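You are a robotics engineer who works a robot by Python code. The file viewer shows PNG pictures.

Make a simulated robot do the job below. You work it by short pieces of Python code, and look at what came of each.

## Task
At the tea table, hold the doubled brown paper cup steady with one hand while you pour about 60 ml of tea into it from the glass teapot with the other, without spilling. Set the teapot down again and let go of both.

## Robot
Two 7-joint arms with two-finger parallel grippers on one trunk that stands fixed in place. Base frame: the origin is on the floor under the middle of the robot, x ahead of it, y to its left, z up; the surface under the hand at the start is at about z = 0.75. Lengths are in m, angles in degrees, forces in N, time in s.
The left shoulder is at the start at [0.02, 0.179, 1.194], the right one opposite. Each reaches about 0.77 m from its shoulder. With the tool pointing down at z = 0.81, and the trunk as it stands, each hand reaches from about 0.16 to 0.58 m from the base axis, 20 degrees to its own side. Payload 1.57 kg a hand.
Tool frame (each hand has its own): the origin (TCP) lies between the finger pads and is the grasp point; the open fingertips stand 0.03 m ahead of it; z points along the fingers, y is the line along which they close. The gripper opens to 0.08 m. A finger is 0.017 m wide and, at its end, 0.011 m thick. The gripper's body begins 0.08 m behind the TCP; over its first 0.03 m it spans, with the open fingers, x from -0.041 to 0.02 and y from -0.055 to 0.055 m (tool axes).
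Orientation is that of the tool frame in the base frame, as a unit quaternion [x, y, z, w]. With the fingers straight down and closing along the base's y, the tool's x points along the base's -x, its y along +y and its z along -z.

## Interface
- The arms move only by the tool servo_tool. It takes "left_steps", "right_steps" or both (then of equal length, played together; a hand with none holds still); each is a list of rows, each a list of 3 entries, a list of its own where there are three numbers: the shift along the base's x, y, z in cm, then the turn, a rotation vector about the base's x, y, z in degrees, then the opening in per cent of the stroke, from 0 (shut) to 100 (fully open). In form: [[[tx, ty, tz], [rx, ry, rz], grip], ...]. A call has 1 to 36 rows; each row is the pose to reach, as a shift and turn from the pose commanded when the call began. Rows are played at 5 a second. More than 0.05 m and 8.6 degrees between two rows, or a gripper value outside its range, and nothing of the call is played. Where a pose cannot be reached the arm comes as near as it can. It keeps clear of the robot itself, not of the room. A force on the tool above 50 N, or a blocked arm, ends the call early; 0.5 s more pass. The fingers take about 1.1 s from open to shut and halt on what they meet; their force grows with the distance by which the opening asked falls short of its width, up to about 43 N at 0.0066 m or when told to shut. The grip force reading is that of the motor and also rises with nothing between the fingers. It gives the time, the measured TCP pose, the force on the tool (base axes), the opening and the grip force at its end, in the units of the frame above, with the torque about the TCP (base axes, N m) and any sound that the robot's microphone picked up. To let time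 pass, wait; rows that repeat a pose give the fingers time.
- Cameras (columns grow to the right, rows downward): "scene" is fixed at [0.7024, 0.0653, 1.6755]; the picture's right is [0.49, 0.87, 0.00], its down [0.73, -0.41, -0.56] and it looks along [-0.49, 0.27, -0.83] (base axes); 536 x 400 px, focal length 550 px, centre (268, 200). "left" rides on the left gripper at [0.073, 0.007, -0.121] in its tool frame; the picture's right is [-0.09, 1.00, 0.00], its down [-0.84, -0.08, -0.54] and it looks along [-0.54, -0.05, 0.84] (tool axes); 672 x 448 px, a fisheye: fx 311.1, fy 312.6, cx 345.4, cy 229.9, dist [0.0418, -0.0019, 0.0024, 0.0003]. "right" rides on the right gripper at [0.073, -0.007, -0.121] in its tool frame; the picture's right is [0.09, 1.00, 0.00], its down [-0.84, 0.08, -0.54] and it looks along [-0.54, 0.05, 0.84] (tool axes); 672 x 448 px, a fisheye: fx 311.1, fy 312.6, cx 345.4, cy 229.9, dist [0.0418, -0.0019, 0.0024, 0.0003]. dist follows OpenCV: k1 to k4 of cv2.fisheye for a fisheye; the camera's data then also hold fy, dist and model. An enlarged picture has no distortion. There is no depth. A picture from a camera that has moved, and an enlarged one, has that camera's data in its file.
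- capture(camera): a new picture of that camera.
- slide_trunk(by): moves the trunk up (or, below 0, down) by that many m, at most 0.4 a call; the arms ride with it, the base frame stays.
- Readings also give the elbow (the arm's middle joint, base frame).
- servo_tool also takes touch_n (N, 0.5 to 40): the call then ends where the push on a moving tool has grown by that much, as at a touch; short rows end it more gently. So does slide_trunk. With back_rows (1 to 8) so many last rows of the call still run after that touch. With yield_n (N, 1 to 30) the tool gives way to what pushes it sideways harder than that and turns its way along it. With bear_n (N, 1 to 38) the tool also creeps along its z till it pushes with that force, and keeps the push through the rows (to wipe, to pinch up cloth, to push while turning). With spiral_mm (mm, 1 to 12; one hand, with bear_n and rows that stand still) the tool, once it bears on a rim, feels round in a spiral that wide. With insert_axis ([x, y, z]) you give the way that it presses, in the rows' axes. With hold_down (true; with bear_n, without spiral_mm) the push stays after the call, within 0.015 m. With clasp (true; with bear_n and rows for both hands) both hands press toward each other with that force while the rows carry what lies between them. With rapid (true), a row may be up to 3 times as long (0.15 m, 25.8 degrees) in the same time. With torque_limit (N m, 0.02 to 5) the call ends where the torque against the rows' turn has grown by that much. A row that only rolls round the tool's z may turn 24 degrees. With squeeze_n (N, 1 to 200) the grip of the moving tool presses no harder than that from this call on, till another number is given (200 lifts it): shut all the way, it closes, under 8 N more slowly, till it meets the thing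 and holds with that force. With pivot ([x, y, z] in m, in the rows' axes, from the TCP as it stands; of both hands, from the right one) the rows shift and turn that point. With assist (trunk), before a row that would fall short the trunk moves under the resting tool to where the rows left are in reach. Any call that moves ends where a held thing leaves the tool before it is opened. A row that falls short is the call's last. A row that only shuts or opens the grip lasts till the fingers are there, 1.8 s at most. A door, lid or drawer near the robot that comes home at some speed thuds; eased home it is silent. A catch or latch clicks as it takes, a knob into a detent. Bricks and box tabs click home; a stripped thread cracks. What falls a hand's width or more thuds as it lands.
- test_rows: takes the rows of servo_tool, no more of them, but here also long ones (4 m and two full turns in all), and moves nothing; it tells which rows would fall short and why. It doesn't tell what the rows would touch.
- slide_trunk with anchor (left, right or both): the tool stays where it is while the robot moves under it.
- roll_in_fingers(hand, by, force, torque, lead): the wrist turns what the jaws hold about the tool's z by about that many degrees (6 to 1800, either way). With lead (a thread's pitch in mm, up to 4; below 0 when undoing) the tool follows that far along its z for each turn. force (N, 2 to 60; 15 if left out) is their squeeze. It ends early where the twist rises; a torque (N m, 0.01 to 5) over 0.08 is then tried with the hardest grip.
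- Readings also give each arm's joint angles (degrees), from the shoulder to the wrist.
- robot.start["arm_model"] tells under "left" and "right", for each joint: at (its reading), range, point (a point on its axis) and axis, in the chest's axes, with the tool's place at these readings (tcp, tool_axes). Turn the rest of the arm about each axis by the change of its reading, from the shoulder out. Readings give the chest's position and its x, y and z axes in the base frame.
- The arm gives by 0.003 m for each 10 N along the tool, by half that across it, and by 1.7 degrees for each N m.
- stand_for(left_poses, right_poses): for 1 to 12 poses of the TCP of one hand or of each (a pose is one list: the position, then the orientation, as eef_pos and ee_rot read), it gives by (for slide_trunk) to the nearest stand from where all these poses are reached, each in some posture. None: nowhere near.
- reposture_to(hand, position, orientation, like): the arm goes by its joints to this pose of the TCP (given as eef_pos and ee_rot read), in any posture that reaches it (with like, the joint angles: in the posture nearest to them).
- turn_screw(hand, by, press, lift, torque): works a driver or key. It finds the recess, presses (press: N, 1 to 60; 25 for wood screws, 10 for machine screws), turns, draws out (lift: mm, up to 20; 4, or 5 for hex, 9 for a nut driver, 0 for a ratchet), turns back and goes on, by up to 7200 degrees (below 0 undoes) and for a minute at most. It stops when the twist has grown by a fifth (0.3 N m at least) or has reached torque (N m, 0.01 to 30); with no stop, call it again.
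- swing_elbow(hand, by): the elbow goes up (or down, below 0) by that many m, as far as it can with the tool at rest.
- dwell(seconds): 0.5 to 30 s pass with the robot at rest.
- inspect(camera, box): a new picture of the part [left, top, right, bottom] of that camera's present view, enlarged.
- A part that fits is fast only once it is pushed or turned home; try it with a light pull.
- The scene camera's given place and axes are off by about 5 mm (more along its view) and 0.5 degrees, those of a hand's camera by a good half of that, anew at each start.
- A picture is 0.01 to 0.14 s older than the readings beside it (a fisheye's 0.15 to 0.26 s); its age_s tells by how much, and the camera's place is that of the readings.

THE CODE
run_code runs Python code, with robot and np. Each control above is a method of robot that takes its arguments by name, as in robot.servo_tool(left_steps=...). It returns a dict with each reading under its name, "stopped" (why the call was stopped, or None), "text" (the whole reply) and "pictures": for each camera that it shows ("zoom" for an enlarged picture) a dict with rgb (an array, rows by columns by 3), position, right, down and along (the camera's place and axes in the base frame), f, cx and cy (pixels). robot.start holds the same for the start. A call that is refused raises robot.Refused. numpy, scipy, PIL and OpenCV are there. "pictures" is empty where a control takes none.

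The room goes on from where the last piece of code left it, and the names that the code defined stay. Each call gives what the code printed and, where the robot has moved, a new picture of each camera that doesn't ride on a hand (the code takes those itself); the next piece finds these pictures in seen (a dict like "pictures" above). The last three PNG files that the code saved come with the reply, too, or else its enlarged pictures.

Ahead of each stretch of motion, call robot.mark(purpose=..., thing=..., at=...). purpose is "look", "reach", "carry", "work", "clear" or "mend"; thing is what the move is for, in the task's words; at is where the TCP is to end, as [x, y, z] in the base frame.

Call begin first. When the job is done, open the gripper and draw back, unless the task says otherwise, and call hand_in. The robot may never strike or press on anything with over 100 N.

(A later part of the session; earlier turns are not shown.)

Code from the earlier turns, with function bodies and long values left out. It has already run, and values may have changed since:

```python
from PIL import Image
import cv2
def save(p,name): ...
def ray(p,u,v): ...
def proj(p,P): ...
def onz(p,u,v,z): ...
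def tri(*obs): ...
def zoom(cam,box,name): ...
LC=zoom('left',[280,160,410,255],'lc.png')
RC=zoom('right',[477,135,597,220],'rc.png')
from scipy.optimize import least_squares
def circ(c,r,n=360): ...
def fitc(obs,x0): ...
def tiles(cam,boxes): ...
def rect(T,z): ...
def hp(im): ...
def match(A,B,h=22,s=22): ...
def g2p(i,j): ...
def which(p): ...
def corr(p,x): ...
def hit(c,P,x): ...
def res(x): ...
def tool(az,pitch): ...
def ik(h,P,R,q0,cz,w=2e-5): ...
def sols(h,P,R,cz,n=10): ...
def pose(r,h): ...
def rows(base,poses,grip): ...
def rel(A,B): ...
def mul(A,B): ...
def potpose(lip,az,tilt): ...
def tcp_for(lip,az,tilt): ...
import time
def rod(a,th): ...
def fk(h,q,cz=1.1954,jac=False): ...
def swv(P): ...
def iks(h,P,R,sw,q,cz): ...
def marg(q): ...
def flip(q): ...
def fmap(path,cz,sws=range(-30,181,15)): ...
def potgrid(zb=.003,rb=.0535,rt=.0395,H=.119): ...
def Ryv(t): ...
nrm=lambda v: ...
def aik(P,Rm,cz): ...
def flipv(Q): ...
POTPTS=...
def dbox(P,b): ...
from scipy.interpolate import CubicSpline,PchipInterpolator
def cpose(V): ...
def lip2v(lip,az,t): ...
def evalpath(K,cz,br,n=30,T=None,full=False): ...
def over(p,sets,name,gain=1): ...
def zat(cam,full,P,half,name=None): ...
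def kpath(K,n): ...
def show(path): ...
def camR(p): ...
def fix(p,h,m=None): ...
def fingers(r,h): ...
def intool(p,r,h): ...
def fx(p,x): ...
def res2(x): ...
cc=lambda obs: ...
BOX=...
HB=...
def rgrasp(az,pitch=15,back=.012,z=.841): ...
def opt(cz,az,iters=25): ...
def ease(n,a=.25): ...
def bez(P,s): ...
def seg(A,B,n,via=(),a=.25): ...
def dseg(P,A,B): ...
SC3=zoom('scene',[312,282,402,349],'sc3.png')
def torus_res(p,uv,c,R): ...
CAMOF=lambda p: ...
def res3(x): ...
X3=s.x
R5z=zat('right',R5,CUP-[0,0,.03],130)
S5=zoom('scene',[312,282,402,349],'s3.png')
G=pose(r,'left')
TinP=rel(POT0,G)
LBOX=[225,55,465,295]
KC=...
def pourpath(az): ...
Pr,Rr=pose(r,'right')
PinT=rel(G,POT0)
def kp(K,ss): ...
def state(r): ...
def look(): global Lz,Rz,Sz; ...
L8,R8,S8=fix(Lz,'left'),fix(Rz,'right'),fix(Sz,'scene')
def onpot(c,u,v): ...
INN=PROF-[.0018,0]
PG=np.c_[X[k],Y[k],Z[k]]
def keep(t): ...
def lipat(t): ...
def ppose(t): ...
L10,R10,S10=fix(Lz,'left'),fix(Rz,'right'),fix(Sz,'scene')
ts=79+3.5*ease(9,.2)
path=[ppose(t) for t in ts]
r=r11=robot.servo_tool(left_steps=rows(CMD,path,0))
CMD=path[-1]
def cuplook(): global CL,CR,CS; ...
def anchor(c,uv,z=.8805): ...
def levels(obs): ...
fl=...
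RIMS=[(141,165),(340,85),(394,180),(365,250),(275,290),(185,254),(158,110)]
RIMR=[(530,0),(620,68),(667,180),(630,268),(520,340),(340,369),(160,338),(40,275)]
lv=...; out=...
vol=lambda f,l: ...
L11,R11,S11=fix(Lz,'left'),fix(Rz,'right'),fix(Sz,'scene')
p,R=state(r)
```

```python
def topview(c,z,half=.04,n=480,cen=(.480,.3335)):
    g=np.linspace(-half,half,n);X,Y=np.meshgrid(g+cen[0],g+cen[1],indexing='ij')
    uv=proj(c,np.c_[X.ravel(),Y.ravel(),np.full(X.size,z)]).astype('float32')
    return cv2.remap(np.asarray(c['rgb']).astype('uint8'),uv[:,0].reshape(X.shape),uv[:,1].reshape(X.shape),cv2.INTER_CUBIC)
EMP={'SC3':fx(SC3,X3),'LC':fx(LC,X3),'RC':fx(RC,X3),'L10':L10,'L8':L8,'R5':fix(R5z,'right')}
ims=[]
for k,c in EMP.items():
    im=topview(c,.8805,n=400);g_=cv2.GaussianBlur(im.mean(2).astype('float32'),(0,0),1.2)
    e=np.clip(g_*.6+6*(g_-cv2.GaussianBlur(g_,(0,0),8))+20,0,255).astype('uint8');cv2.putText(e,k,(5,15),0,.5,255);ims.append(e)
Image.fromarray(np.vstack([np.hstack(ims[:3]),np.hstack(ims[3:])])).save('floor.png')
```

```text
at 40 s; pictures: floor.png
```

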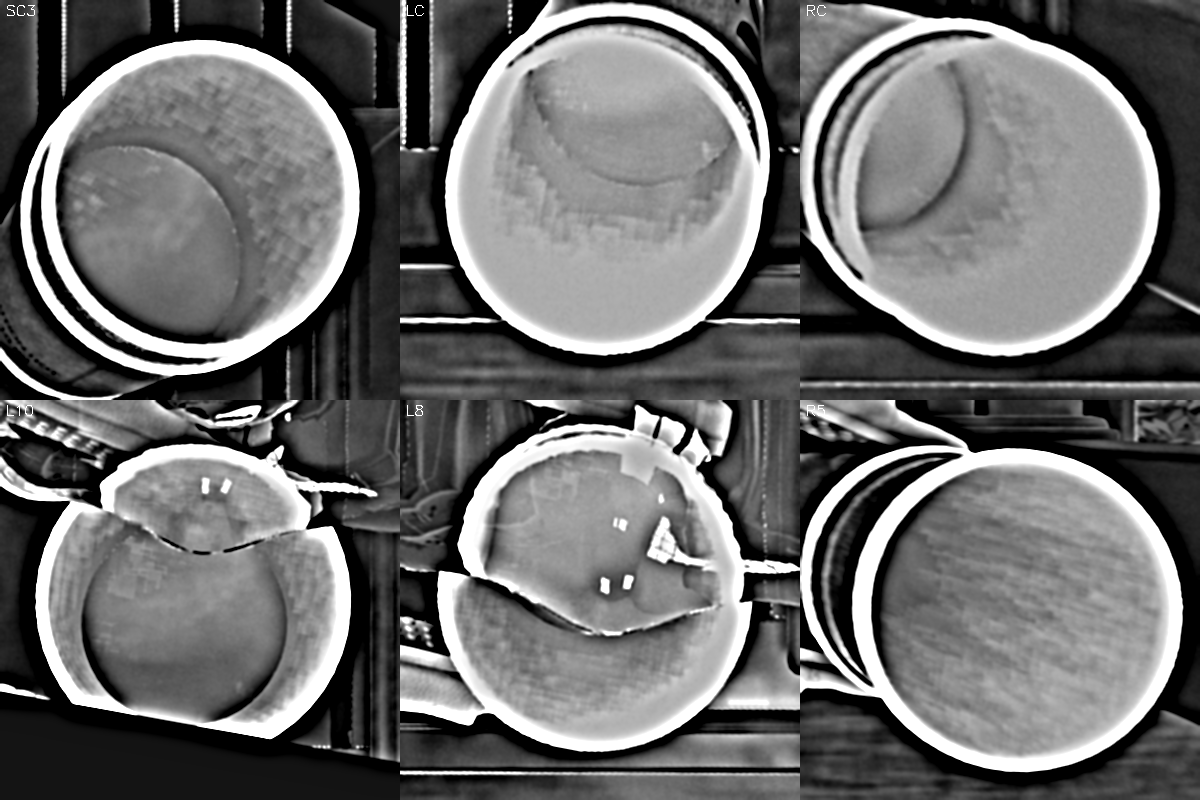

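```python
def back(c,uv,off=(0,0)):
    uv=np.array(uv,float)-off;return proj(c,np.c_[.44+uv[:,1]*.08/399,.2935+uv[:,0]*.08/399,np.full(len(uv),.8805)]).tolist()
D={'SC3':((0,0),[(200,39),(359,198),(312,86),(312,310),(88,86),(200,357),(42,200)],[(80,152),(120,146),(170,157),(210,188),(235,230),(241,275),(225,325)]),
'LC':((400,0),[(445,195),(605,355),(763,197),(492,308),(716,308),(465,120)],[(530,88),(552,138),(590,172),(640,185),(690,175),(730,145)]),
'RC':((800,0),[(1160,198),(1000,356),(1113,310),(1113,85),(888,310),(1040,44)],[(955,68),(966,110),(959,160),(935,198),(900,222),(866,231)]),
'L10':((0,400),[(35,602),(352,602),(72,703),(276,738),(332,528),(72,502)],[(82,628),(287,625),(110,700),(258,700),(105,563),(268,565)])}
fl,out=levels([(EMP[k],back(EMP[k],a,o),back(EMP[k],b,o)) for k,(o,a,b) in D.items()])
for c,a,e in out[:3]:print(least_squares(lambda x:[np.linalg.norm(onz(c,u,v,x[0])[:2]-a[:2])-fl[1] for u,v in e],[.84]).x)
print(vol(fl,lv))
rw=lambda z:np.interp(z,[fl[0],.8805],[fl[1],.029])
for z in np.arange(.842,.882,.002):print(round(z,3),round(rw(z),4),round(vol(fl,(z,rw(z))),1))
```

```text
anchor [0.4797 0.3337 0.0302]
 anchor [0.4791 0.3345 0.0303]
 anchor [0.4795 0.3335 0.0303]
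 anchor [0.4807 0.3323 0.0302]
 z,r [0.8334 0.0246] 0.0004576846105656081
[0.8327]
[0.8333]
[0.8338]
20.029465853025243
0.842 0.0254 16.9
0.844 0.0256 21.0
0.846 0.0258 25.1
0.848 0.026 29.3
0.85 0.0262 33.6
0.852 0.0263 37.9
0.854 0.0265 42.3
0.856 0.0267 46.8
0.858 0.0269 51.3
0.86 0.0271 55.9
0.862 0.0273 60.5
0.864 0.0275 65.2
0.866 0.0276 70.0
0.868 0.0278 74.8
0.87 0.028 79.7
0.872 0.0282 84.7
0.874 0.0284 89.7
0.876 0.0286 94.8
0.878 0.0288 100.0
0.88 0.029 105.2
0.882 0.029 109.9
at 40 s; pictures: none, as the robot has not moved
```

```python
def lipat(t):
    return np.array([np.interp(t,[51,64,82.5,90],[.468,.4705,.4705,.472]),.334,float(PchipInterpolator([51,58,64,70,76,90,100],[.935,.913,.901,.896,.894,.893,.893])(t))])
t=robot.test_rows(left_steps=rows(CMD,[ppose(t) for t in(85,88,91,93,85,75,65,58)]+kp(KC,np.linspace(1,0,13))+[G],0))['text'];print(t)
ts=82.5+5*ease(12,.2);path=[ppose(t) for t in ts]
assert robot.test_rows(left_steps=rows(CMD,path,0))['text'].startswith('every')
r=r12=robot.servo_tool(left_steps=rows(CMD,path,0));print(r['text']);CMD=path[-1]
state(r);look()
```

```text
every row is in reach
clock: 42.9
left_eef_pos: [0.4523, 0.337, 1.0278]
left_ee_rot: [0.995, -0.044, -0.093, -0.003]
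left_force: [-0.7, 0.3, -3.2]
left_wrist_torque: [0.01, -0.19, -0.02]
left_finger_gap: 0.0082
left_grip_force: 31.4
left_joint angles: [118.1, -8.4, 119.5, 62.5, -134.2, -90.4, 130.8]
left_elbow: [0.2826, 0.1603, 1.2506]
right_eef_pos: [0.4763, 0.3245, 0.8466]
right_ee_rot: [0.642, 0.466, 0.492, -0.357]
right_force: [0.1, 0.5, 0.9]
right_wrist_torque: [0.01, 0.0, -0.01]
right_finger_gap: 0.0557
right_grip_force: 5.0
right_joint angles: [55.6, -17.4, -76.5, 36.8, -48.9, 16.9, -84.0]
right_elbow: [0.2477, -0.0665, 0.9801]
left joints allow a turn about the tool's z of: [310.0, -50.0]
trunk travel left (down, up): [-0.177, 0.393]
chest position: [0.0002, 0.0001, 1.1236]
chest axes: [[1.0, 0.0, -0.0001], [0.0, 1.0, -0.0002], [0.0001, 0.0002, 1.0]]
lip [0.4726 0.3338 0.8948] az,tilt,roll [-5.354  87.5757 -0.2937]
at 44 s; pictures: scene, l.png, r.png, s.png
```

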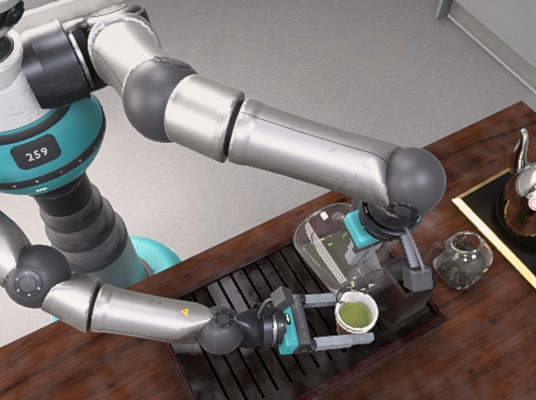

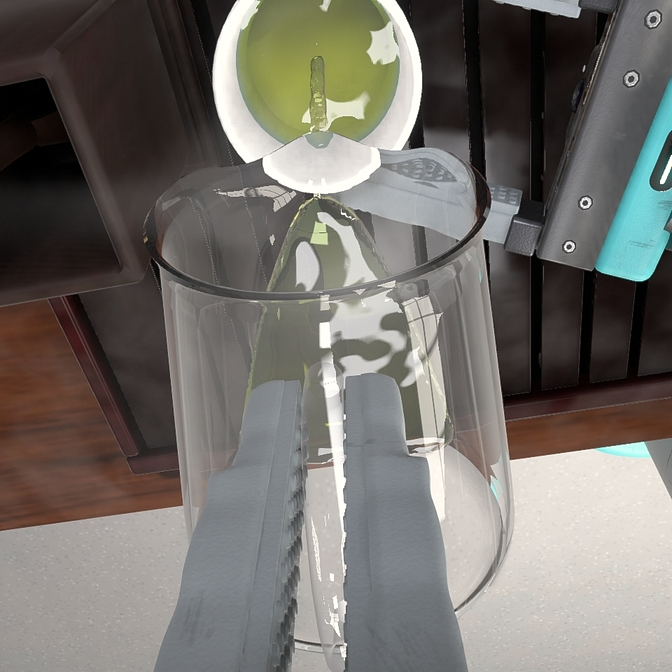

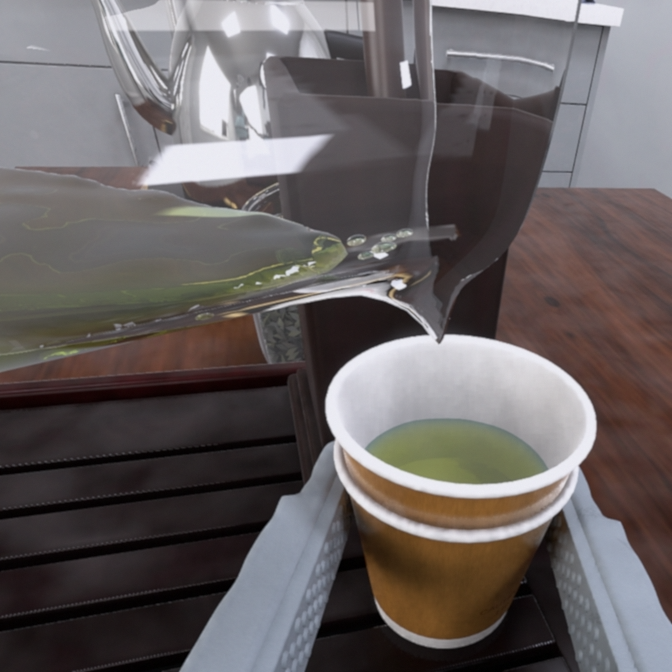

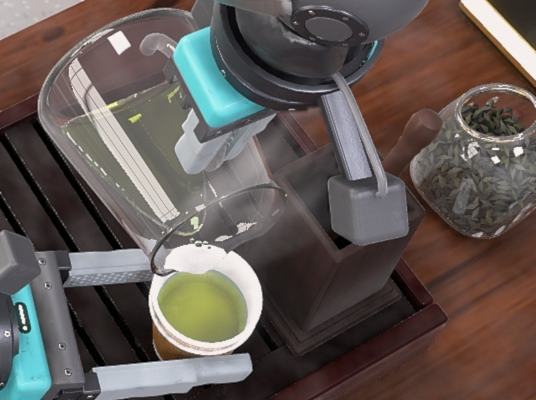

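```python
cuplook()
```

```text
at 44 s; pictures: cs.png, cr.png, cl.png
```

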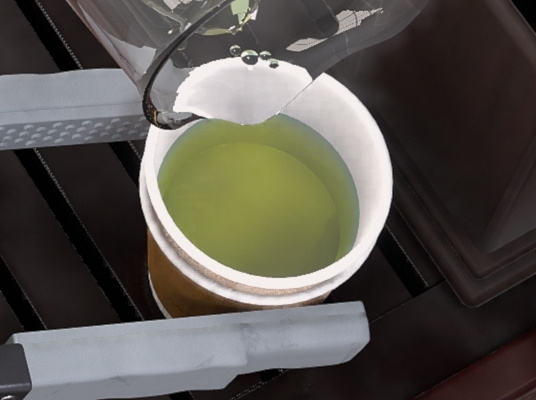

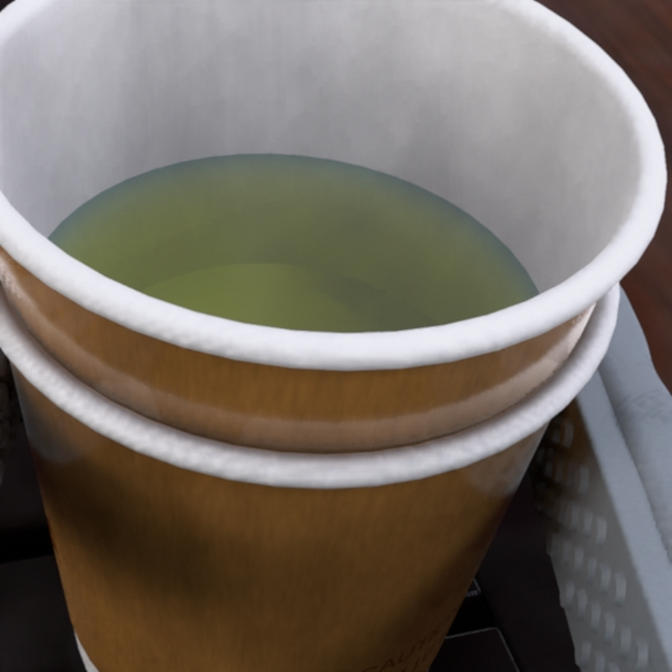

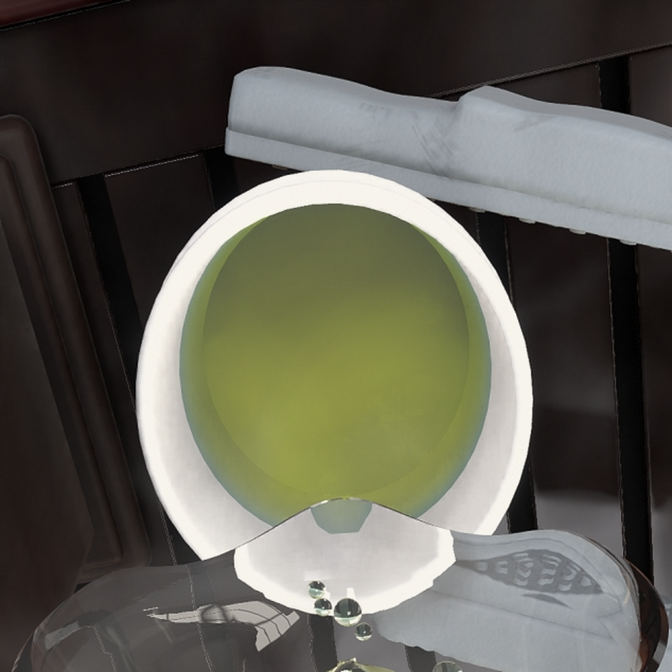

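```python
lv,out=levels([(CS,RIMS,[(158,175),(172,143),(195,122),(285,114),(325,139),(350,175),(359,215)]),
(CR,RIMR,[(50,236),(100,193),(180,162),(260,153),(350,163),(440,198),(500,240),(538,290)]),
(CL,[(135,395),(533,405),(497,525),(168,520),(148,315),(520,320)],[(179,365),(190,295),(210,470),(265,522),(491,370),(480,300),(460,470),(415,518)])])
print(vol(fl,lv))
for c,a,e in out[:2]:
    z=least_squares(lambda x:[np.linalg.norm(onz(c,u,v,x[0])[:2]-a[:2])-rw(x[0]) for u,v in e],[.85]).x[0];print(z,vol(fl,(z,rw(z))))
```

```text
anchor [0.481  0.333  0.0305]
 anchor [0.482  0.3351 0.0299]
 anchor [0.4808 0.3316 0.0303]
 z,r [0.8578 0.0268] 0.00019633546335490925
50.65545799402735
0.8581220697458755 51.5578542627905
0.8577049684711423 50.610113754696755
at 44 s; pictures: none, as the robot has not moved
```

```python
ts=87.5+1.75*ease(5,.2);path=[ppose(t) for t in ts]
r=r13=robot.servo_tool(left_steps=rows(CMD,path,0));print(r['clock'],r['stopped']);CMD=path[-1]
state(r);time.sleep(1.0)
```

```text
45.5 None
lip [0.4741 0.3336 0.894 ] az,tilt,roll [-13.507   89.299   -8.3299]
at 46 s; pictures: scene
```

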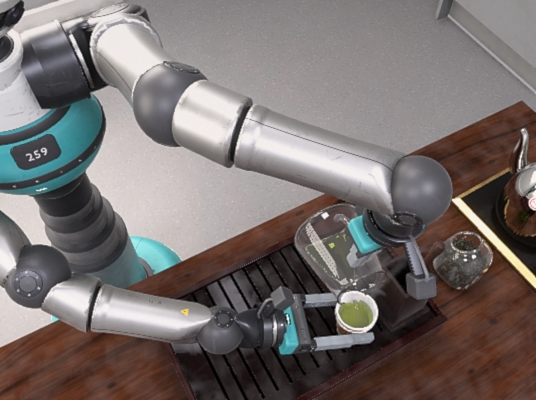

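```python
cuplook()
```

```text
at 47 s; pictures: cs.png, cr.png, cl.png
```

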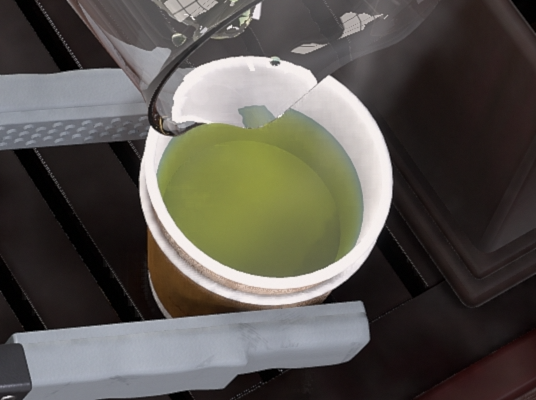

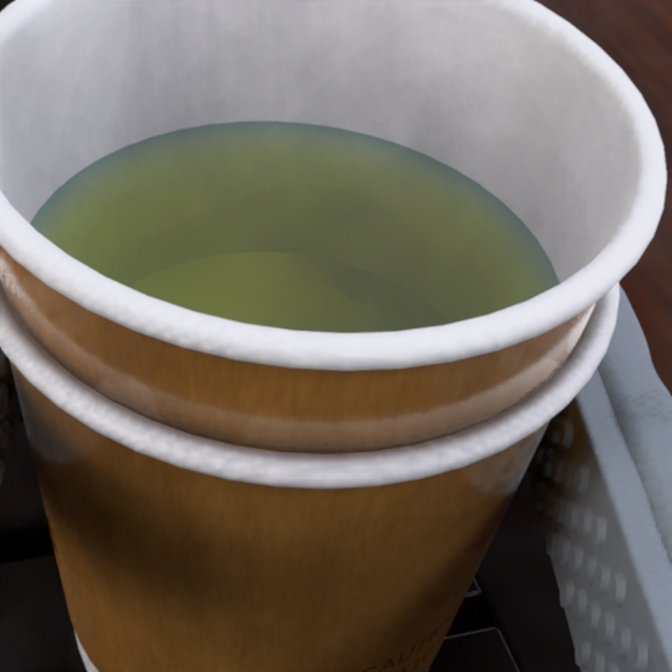

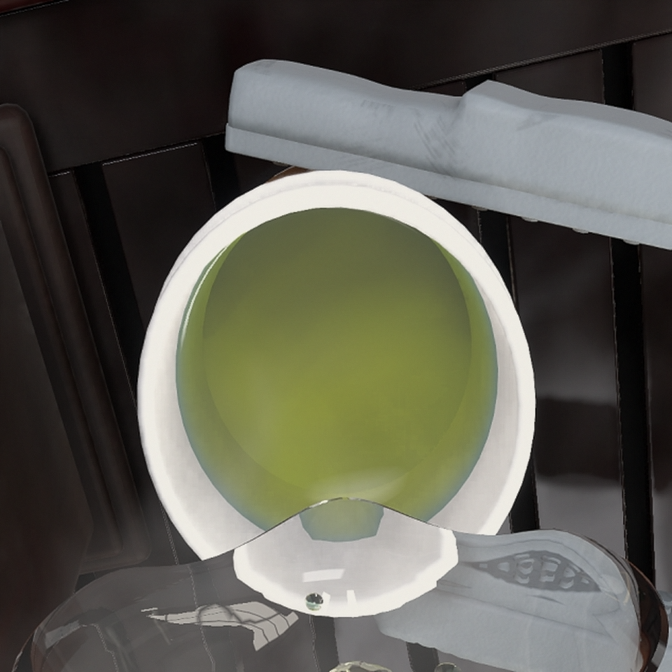

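```python
lv,out=levels([(CS,RIMS,[(160,160),(175,135),(292,109),(328,131),(353,168),(363,208)]),
(CR,RIMR,[(32,222),(85,168),(170,133),(260,121),(350,130),(440,160),(510,210),(558,280)]),
(CL,[(137,397),(536,405),(499,525),(170,520),(150,315),(522,320)],[(176,370),(186,300),(205,478),(265,532),(498,375),(488,305),(470,472),(430,521)])])
V=vol(fl,lv);print(V);assert 57<V
from scipy.ndimage import gaussian_filter1d
VV=np.vstack([[lip2v(lipat(t),-5,t) for t in np.linspace(89.25,51,60)],PchipInterpolator(np.linspace(0,1,5),KC)(np.linspace(1,0,120))[1:]])
d=np.r_[0,np.cumsum(np.linalg.norm(np.diff(VV*[1,1,1,.003,.003],axis=0),axis=1))];u=np.linspace(0,1,300)
VV=np.array([np.interp(u,d/d[-1],c) for c in VV.T]).T
VV=gaussian_filter1d(np.pad(VV,((40,40),(0,0)),mode='reflect',reflect_type='odd'),7,axis=0)[40:-40]
V=np.array([np.interp(ease(36,.18),u,c) for c in VV.T]).T;pp,RR_=cpose(V);path=[mul((pp[i],RR_[i]),TinP) for i in range(36)]
cl=[]
for T in path:
    p,R=mul(T,PinT);PP=p+R.apply(POTPTS);cl.append([min(dbox(PP,b_).min() for b_ in BOX.values()),min(dbox(Rr.inv().apply(PP-Pr),b_).min() for b_ in HB)])
print(np.min(cl,0));assert np.min(cl)>.015
lr=rows(CMD,path,0);t=robot.test_rows(left_steps=lr)['text'];print(t);assert t.startswith('every')
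robot.mark(purpose='carry',thing='glass teapot',at=G[0].tolist())
r=r14=robot.servo_tool(left_steps=lr);print(r['text']);CMD=path[-1]
print(state(r)[0]);look()
```

```text
anchor [0.481  0.333  0.0305]
 anchor [0.482  0.3352 0.0299]
 anchor [0.4826 0.3325 0.0301]
 z,r [0.8618 0.0273] 0.0002655379052074106
60.02081579814948
[0.0183 0.0205]
every row is in reach
clock: 54.6
left_eef_pos: [0.3125, 0.5076, 0.9207]
left_ee_rot: [0.556, 0.555, 0.438, -0.437]
left_force: [0.2, -0.6, -3.0]
left_wrist_torque: [-0.2, 0.0, 0.0]
left_finger_gap: 0.0082
left_grip_force: 31.4
left_joint angles: [94.9, -22.9, 128.6, 114.0, 93.1, -21.8, 7.5]
left_elbow: [0.2988, 0.0864, 1.1287]
right_eef_pos: [0.4764, 0.3244, 0.8465]
right_ee_rot: [0.642, 0.467, 0.492, -0.357]
right_force: [1.0, 0.3, 0.0]
right_wrist_torque: [-0.01, 0.01, 0.01]
right_finger_gap: 0.0554
right_grip_force: 4.2
right_joint angles: [55.5, -17.5, -76.3, 36.6, -48.9, 17.0, -84.2]
right_elbow: [0.2449, -0.0652, 0.9767]
left joints allow a turn about the tool's z of: [180.0, -160.0]
trunk travel left (down, up): [-0.177, 0.393]
chest position: [0.0002, 0.0001, 1.1241]
chest axes: [[1.0, 0.0, -0.0001], [0.0, 1.0, -0.0002], [0.0001, 0.0002, 1.0]]
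lip [0.3139 0.6415 0.9345] az,tilt,roll [90.      0.4554  0.0005]
[0.3139 0.5836 0.8205]
at 55 s; pictures: scene, l.png, r.png, s.png
```

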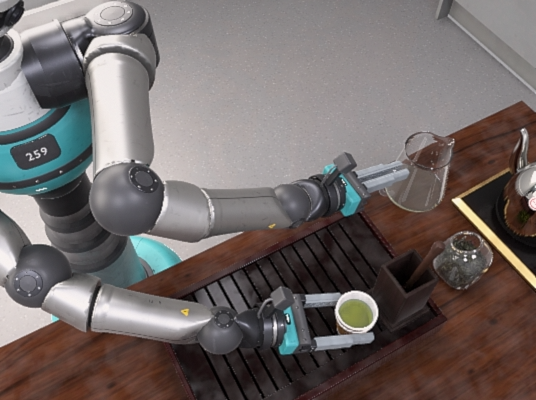

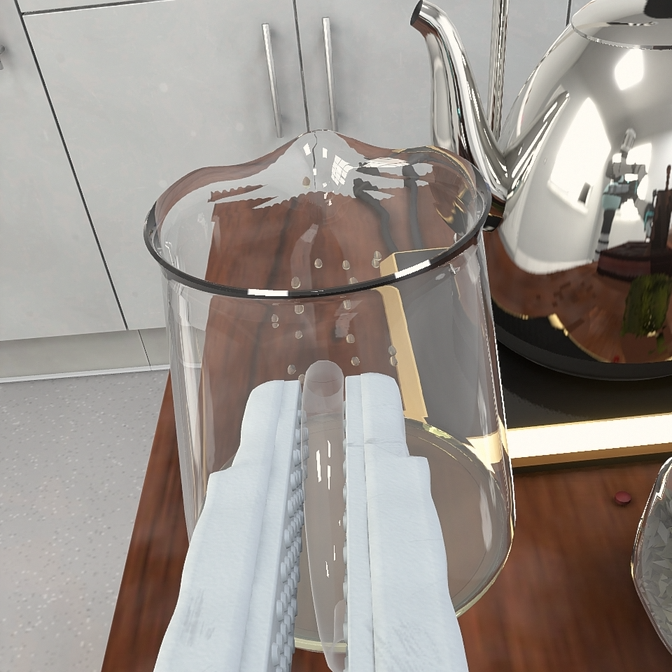

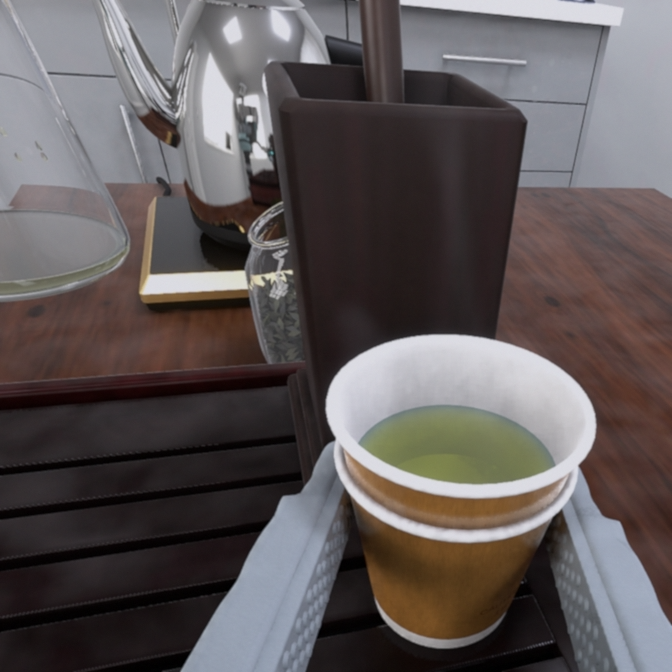

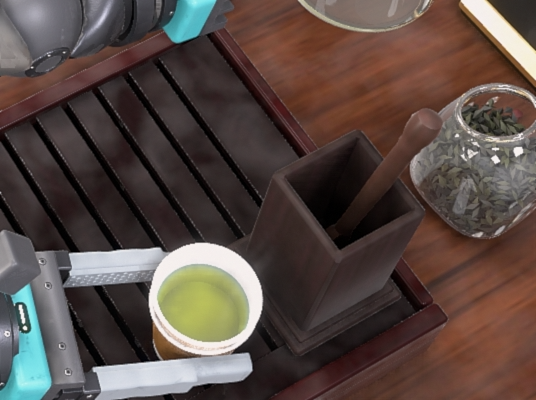

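```python
dz=np.cumsum([.2,.4]+[.5]*10+[.42,.32,.24,.18,.13,.1,.08,.07,.06]);print(dz[-1])
lr=[[[-.1*min(1,d/3),.1*min(1,d/3),-float(d)],[.35*min(1,d/3),0,0],0] for d in dz]
r=r15=robot.servo_tool(left_steps=lr,touch_n=4);print(r['text']);print(state(r)[0])
Lz=robot.inspect(camera='left',box=LBOX)['pictures']['zoom'];save(Lz,'l.png')
Sz=robot.inspect(camera='scene',box=[355,145,475,235])['pictures']['zoom'];save(Sz,'s.png')
```

```text
7.199999999999999
clock: 59.0
left_eef_pos: [0.3103, 0.51, 0.8521]
left_ee_rot: [0.553, 0.552, 0.441, -0.442]
left_force: [0.4, -0.4, -0.9]
left_wrist_torque: [-0.25, 0.0, 0.01]
left_finger_gap: 0.0082
left_grip_force: 31.4
left_joint angles: [84.6, -19.1, 132.0, 104.3, 100.1, -27.7, 7.3]
left_elbow: [0.3004, 0.1053, 1.079]
right_eef_pos: [0.4764, 0.3243, 0.8465]
right_ee_rot: [0.642, 0.467, 0.492, -0.357]
right_force: [-0.4, -0.1, -0.4]
right_wrist_torque: [0.01, -0.03, 0.0]
right_finger_gap: 0.0557
right_grip_force: 5.4
right_joint angles: [55.4, -17.6, -76.3, 36.6, -48.9, 17.0, -84.3]
right_elbow: [0.2449, -0.0652, 0.9767]
left joints allow a turn about the tool's z of: [180.0, -170.0]
trunk travel left (down, up): [-0.177, 0.393]
chest position: [0.0002, -0.0, 1.1242]
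chest axes: [[1.0, 0.0, -0.0001], [0.0, 1.0, -0.0001], [0.0001, 0.0001, 1.0]]
lip [0.3115 0.6437 0.8678] az,tilt,roll [90.1005 -0.3548  0.1262]
[0.3113 0.5874 0.753 ]
at 59 s; pictures: scene, l.png, s.png
```

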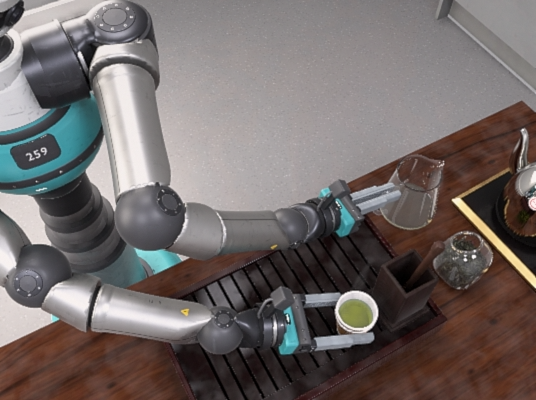

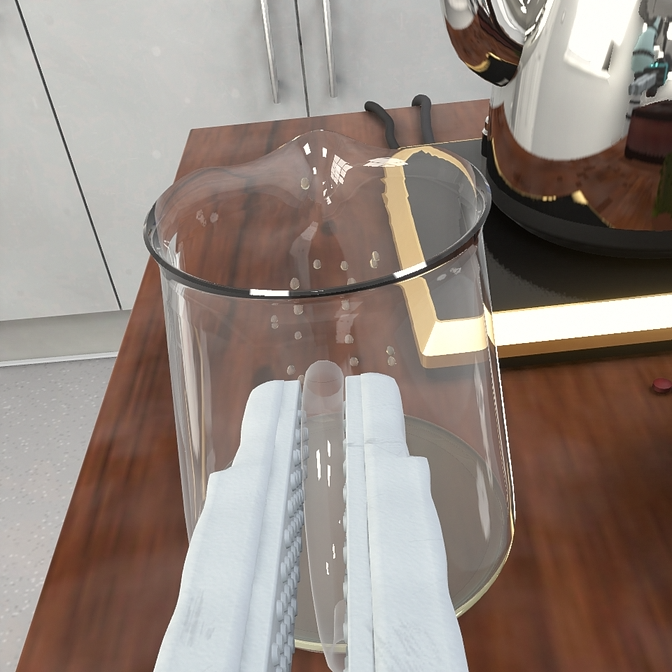

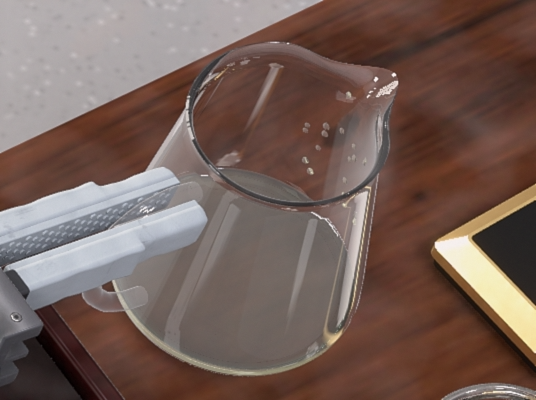

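```python
S_=[[0,0,-.07],[-.45,0,0]]
r=robot.servo_tool(left_steps=[[[0,0,-.035],[-.22,0,0],0],S_+[0]]);print(r['left_force'],r['left_wrist_torque'],r['stopped']);print(state(r)[0])
if r['left_force'][2]>-1.8:
    robot.mark(purpose='clear',thing='glass teapot and paper cup',at=[.305,.43,.96])
    Z_=[[0,0,0],[0,0,0]]
    r=r16=robot.servo_tool(left_steps=[Z_+[g] for g in(20,35,55,75)],right_steps=[Z_+[g] for g in(74,82,92,100)]);print(r['text'])
    look()
```

```text
[-1.5, 1.2, 1.0] [0.0, 0.07, 0.09] None
lip [0.3116 0.6439 0.8673] az,tilt,roll [90.1007 -0.1271  0.1266]
[0.3114 0.5871 0.7527]
clock: 62.2
left_eef_pos: [0.3108, 0.5102, 0.8519]
left_ee_rot: [0.554, 0.554, 0.439, -0.44]
left_force: [0.8, 0.8, -0.8]
left_mean force: [0.07, 0.15, -0.19]
left_wrist_torque: [0.0, -0.03, 0.01]
left_finger_gap: 0.0602
left_grip_force: 0.1
left_joint angles: [84.7, -19.0, 132.0, 104.2, 100.2, -27.4, 7.2]
left_elbow: [0.3004, 0.1053, 1.079]
right_eef_pos: [0.4764, 0.3244, 0.8465]
right_ee_rot: [0.643, 0.466, 0.492, -0.357]
right_force: [-0.2, 0.0, -0.5]
right_mean force: [-0.06, 0.16, 0.06]
right_wrist_torque: [-0.01, 0.01, 0.01]
right_finger_gap: 0.08
right_grip_force: 0.0
right_joint angles: [55.4, -17.6, -76.2, 36.4, -48.9, 17.1, -84.4]
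right_elbow: [0.243, -0.0664, 0.9772]
left joints allow a turn about the tool's z of: [180.0, -170.0]
right joints allow a turn about the tool's z of: [320.0, -20.0]
trunk travel left (down, up): [-0.177, 0.393]
chest position: [0.0001, -0.0001, 1.1241]
chest axes: [[1.0, 0.0, 0.0], [0.0, 1.0, 0.0], [0.0, 0.0, 1.0]]
at 62 s; pictures: scene, l.png, r.png, s.png
```

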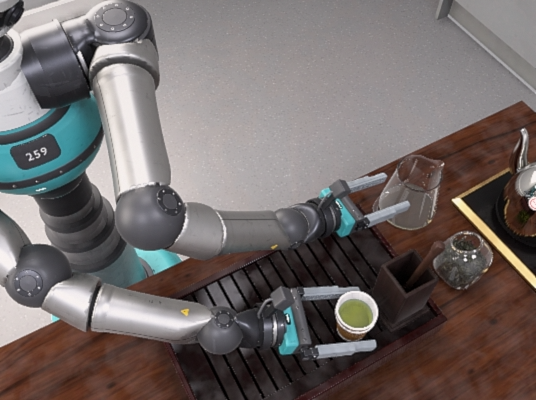

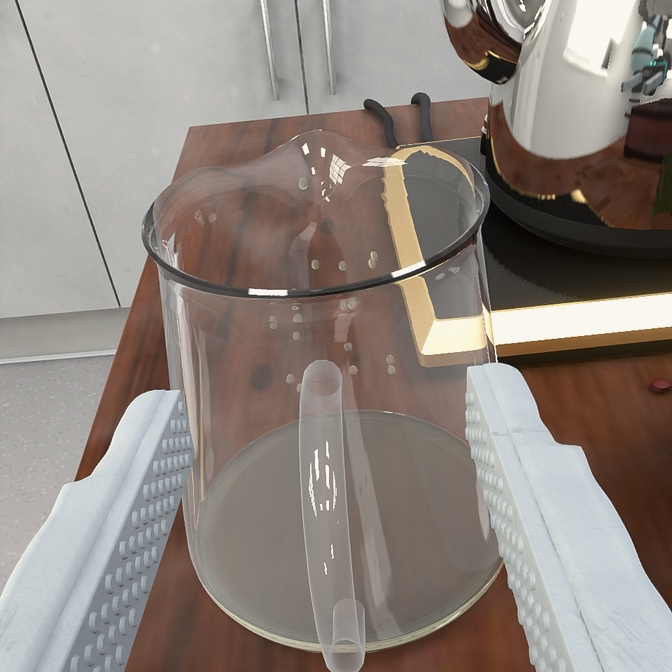

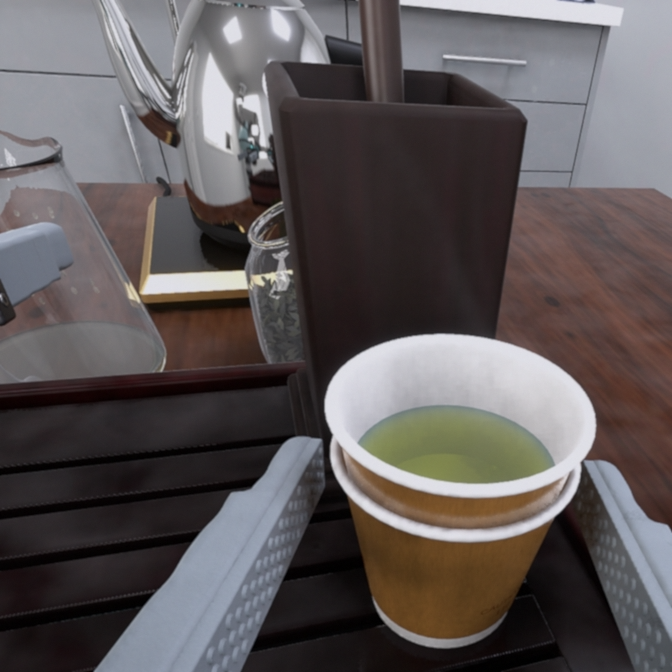

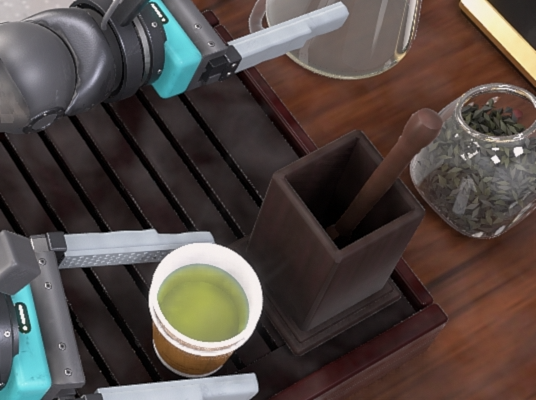

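```python
Lp,Rp=pose(r,'left'),pose(r,'right');n=14
lp=seg(Lp,(np.array([.305,.435,.985]),Lp[1]),n,via=[Lp[0]-Lp[1].apply([0,0,.07])],a=.4)
rp=seg(Rp,(np.array([.44,.17,.915]),Rp[1]),n,via=[Rp[0]-Rp[1].apply([0,0,.06]),Rp[0]-Rp[1].apply([0,0,.12])],a=.4)
lr,rr=rows(Lp,lp,np.minimum(100,75+5*np.arange(1,n+1))),rows(Rp,rp,100)
t=robot.test_rows(left_steps=lr,right_steps=rr)['text'];print(t);assert t.startswith('every')
robot.mark(purpose='clear',thing='glass teapot and paper cup',at=lp[-1][0].tolist())
r=robot.servo_tool(left_steps=lr,right_steps=rr);print(r['text'])
F1=zoom('scene',[320,130,520,360],'f1.png');F2=zoom('scene',[312,282,402,349],'f2.png')
save(robot.capture(camera='right')['pictures']['right'],'f3.png')
```

```text
left hand would fall short: row 9, 10, 11, 12, 13, 14 (row 9: joint 2, 3 at its end (1 is at the shoulder); short by 0.015 m and 0.0 degrees; another posture of the arm reaches the last pose; with assist the robot looks for a place from which the rows are in reach)
Traceback (most recent call last):
  File "code48", line 6, in <module>
    t=robot.test_rows(left_steps=lr,right_steps=rr)['text'];print(t);assert t.startswith('every')
                                                                            ~~~~~~~~~~~~^^^^^^^^^
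AssertionError
at 62 s; pictures: scene
```

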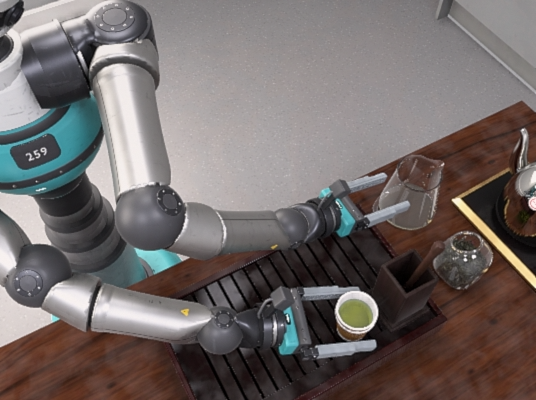

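```python
n=16
lp=seg(Lp,(np.array([.305,.45,1.01]),tool(88,48)),n,via=[Lp[0]-Lp[1].apply([0,0,.045])+[0,0,.025]],a=.4)
rp=seg(Rp,(np.array([.44,.17,.915]),Rp[1]),n,via=[Rp[0]-Rp[1].apply([0,0,.06]),Rp[0]-Rp[1].apply([0,0,.12])],a=.4)
print(np.array([p+R.apply([0,0,.03]) for p,R in lp])[:8])
lr,rr=rows(Lp,lp,np.minimum(100,75+5*np.arange(1,n+1))),rows(Rp,rp,100)
t=robot.test_rows(left_steps=lr,right_steps=rr)['text'];print(t);assert t.startswith('every')
robot.mark(purpose='clear',thing='glass teapot and paper cup',at=lp[-1][0].tolist())
r=robot.servo_tool(left_steps=lr,right_steps=rr);print(r['text'])
F1=zoom('scene',[320,130,520,360],'f1.png');F2=zoom('scene',[312,282,402,349],'f2.png')
save(robot.capture(camera='right')['pictures']['right'],'f3.png')
```

```text
[[0.3108 0.5392 0.8452]
 [0.3108 0.538  0.8459]
 [0.3108 0.5348 0.848 ]
 [0.3108 0.5296 0.852 ]
 [0.3107 0.5225 0.8586]
 [0.3106 0.5145 0.8681]
 [0.3102 0.5066 0.8799]
 [0.3098 0.4991 0.8938]]
every row is in reach
clock: 66.2
left_eef_pos: [0.3041, 0.4495, 1.0078]
left_ee_rot: [0.67, 0.649, 0.26, -0.251]
left_force: [0.5, 0.0, 0.2]
left_wrist_torque: [0.02, 0.03, 0.02]
left_finger_gap: 0.08
left_grip_force: 0.0
left_joint angles: [149.5, -5.7, 146.8, 124.6, 123.3, -20.4, -63.4]
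left_elbow: [0.187, 0.1664, 1.3644]
right_eef_pos: [0.4396, 0.172, 0.9157]
right_ee_rot: [0.642, 0.466, 0.493, -0.357]
right_force: [-0.4, 0.0, 0.3]
right_wrist_torque: [0.03, 0.0, 0.02]
right_finger_gap: 0.08
right_grip_force: 0.1
right_joint angles: [77.5, 21.9, -104.5, 95.2, -41.2, -5.6, -61.3]
right_elbow: [0.2897, -0.2623, 1.0566]
left joints allow a turn about the tool's z of: [110.0, -270.0]
right joints allow a turn about the tool's z of: [360.0, -170.0]
trunk travel left (down, up): [-0.177, 0.393]
chest position: [0.0001, -0.0001, 1.1244]
chest axes: [[1.0, 0.0, 0.0], [0.0, 1.0, 0.0], [0.0, 0.0, 1.0]]
f1.png (400, 536, 3) {'position': array([0.7024, 0.0653, 1.6755]), 'right': array([0.4871, 0.8733, 0.    ]), 'down': array([ 0.7261, -0.405 , -0.5556]), 'along': array([-0.4852,  0.2707, -0.8314]), 'f': 955.6, 'cx': 69.9, 'cy': 121.7, 'age_s': 0.049}
f2.png (400, 536, 3) {'position': array([0.7024, 0.0653, 1.6755]), 'right': array([0.4871, 0.8733, 0.    ]), 'down': array([ 0.7261, -0.405 , -0.5556]), 'along': array([-0.4852,  0.2707, -0.8314]), 'f': 3272.6, 'cx': -262.0, 'cy': -487.9, 'age_s': 0.049}
at 66 s; pictures: scene, f1.png, f2.png, f3.png
```

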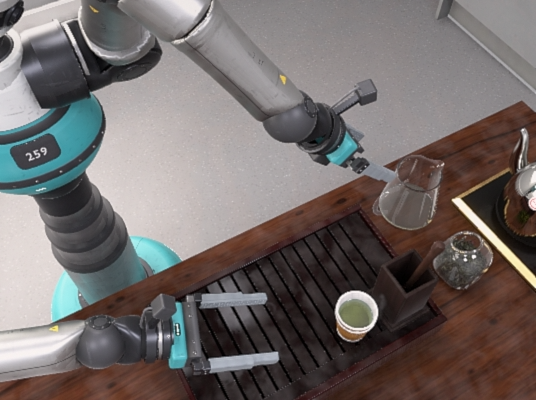

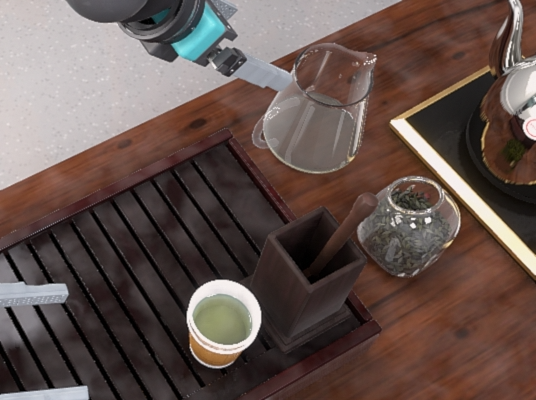

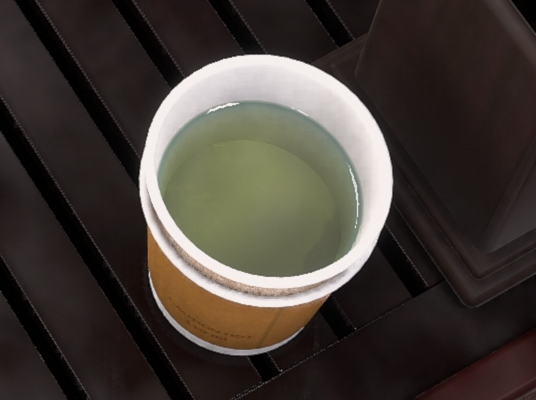

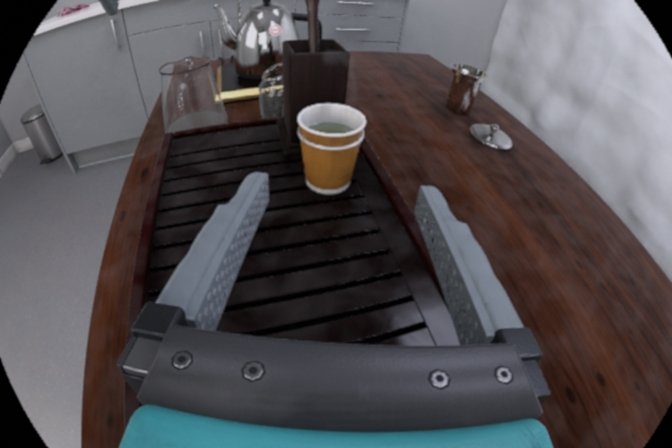

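Request:
hand_in()

```text
Handed in.
```

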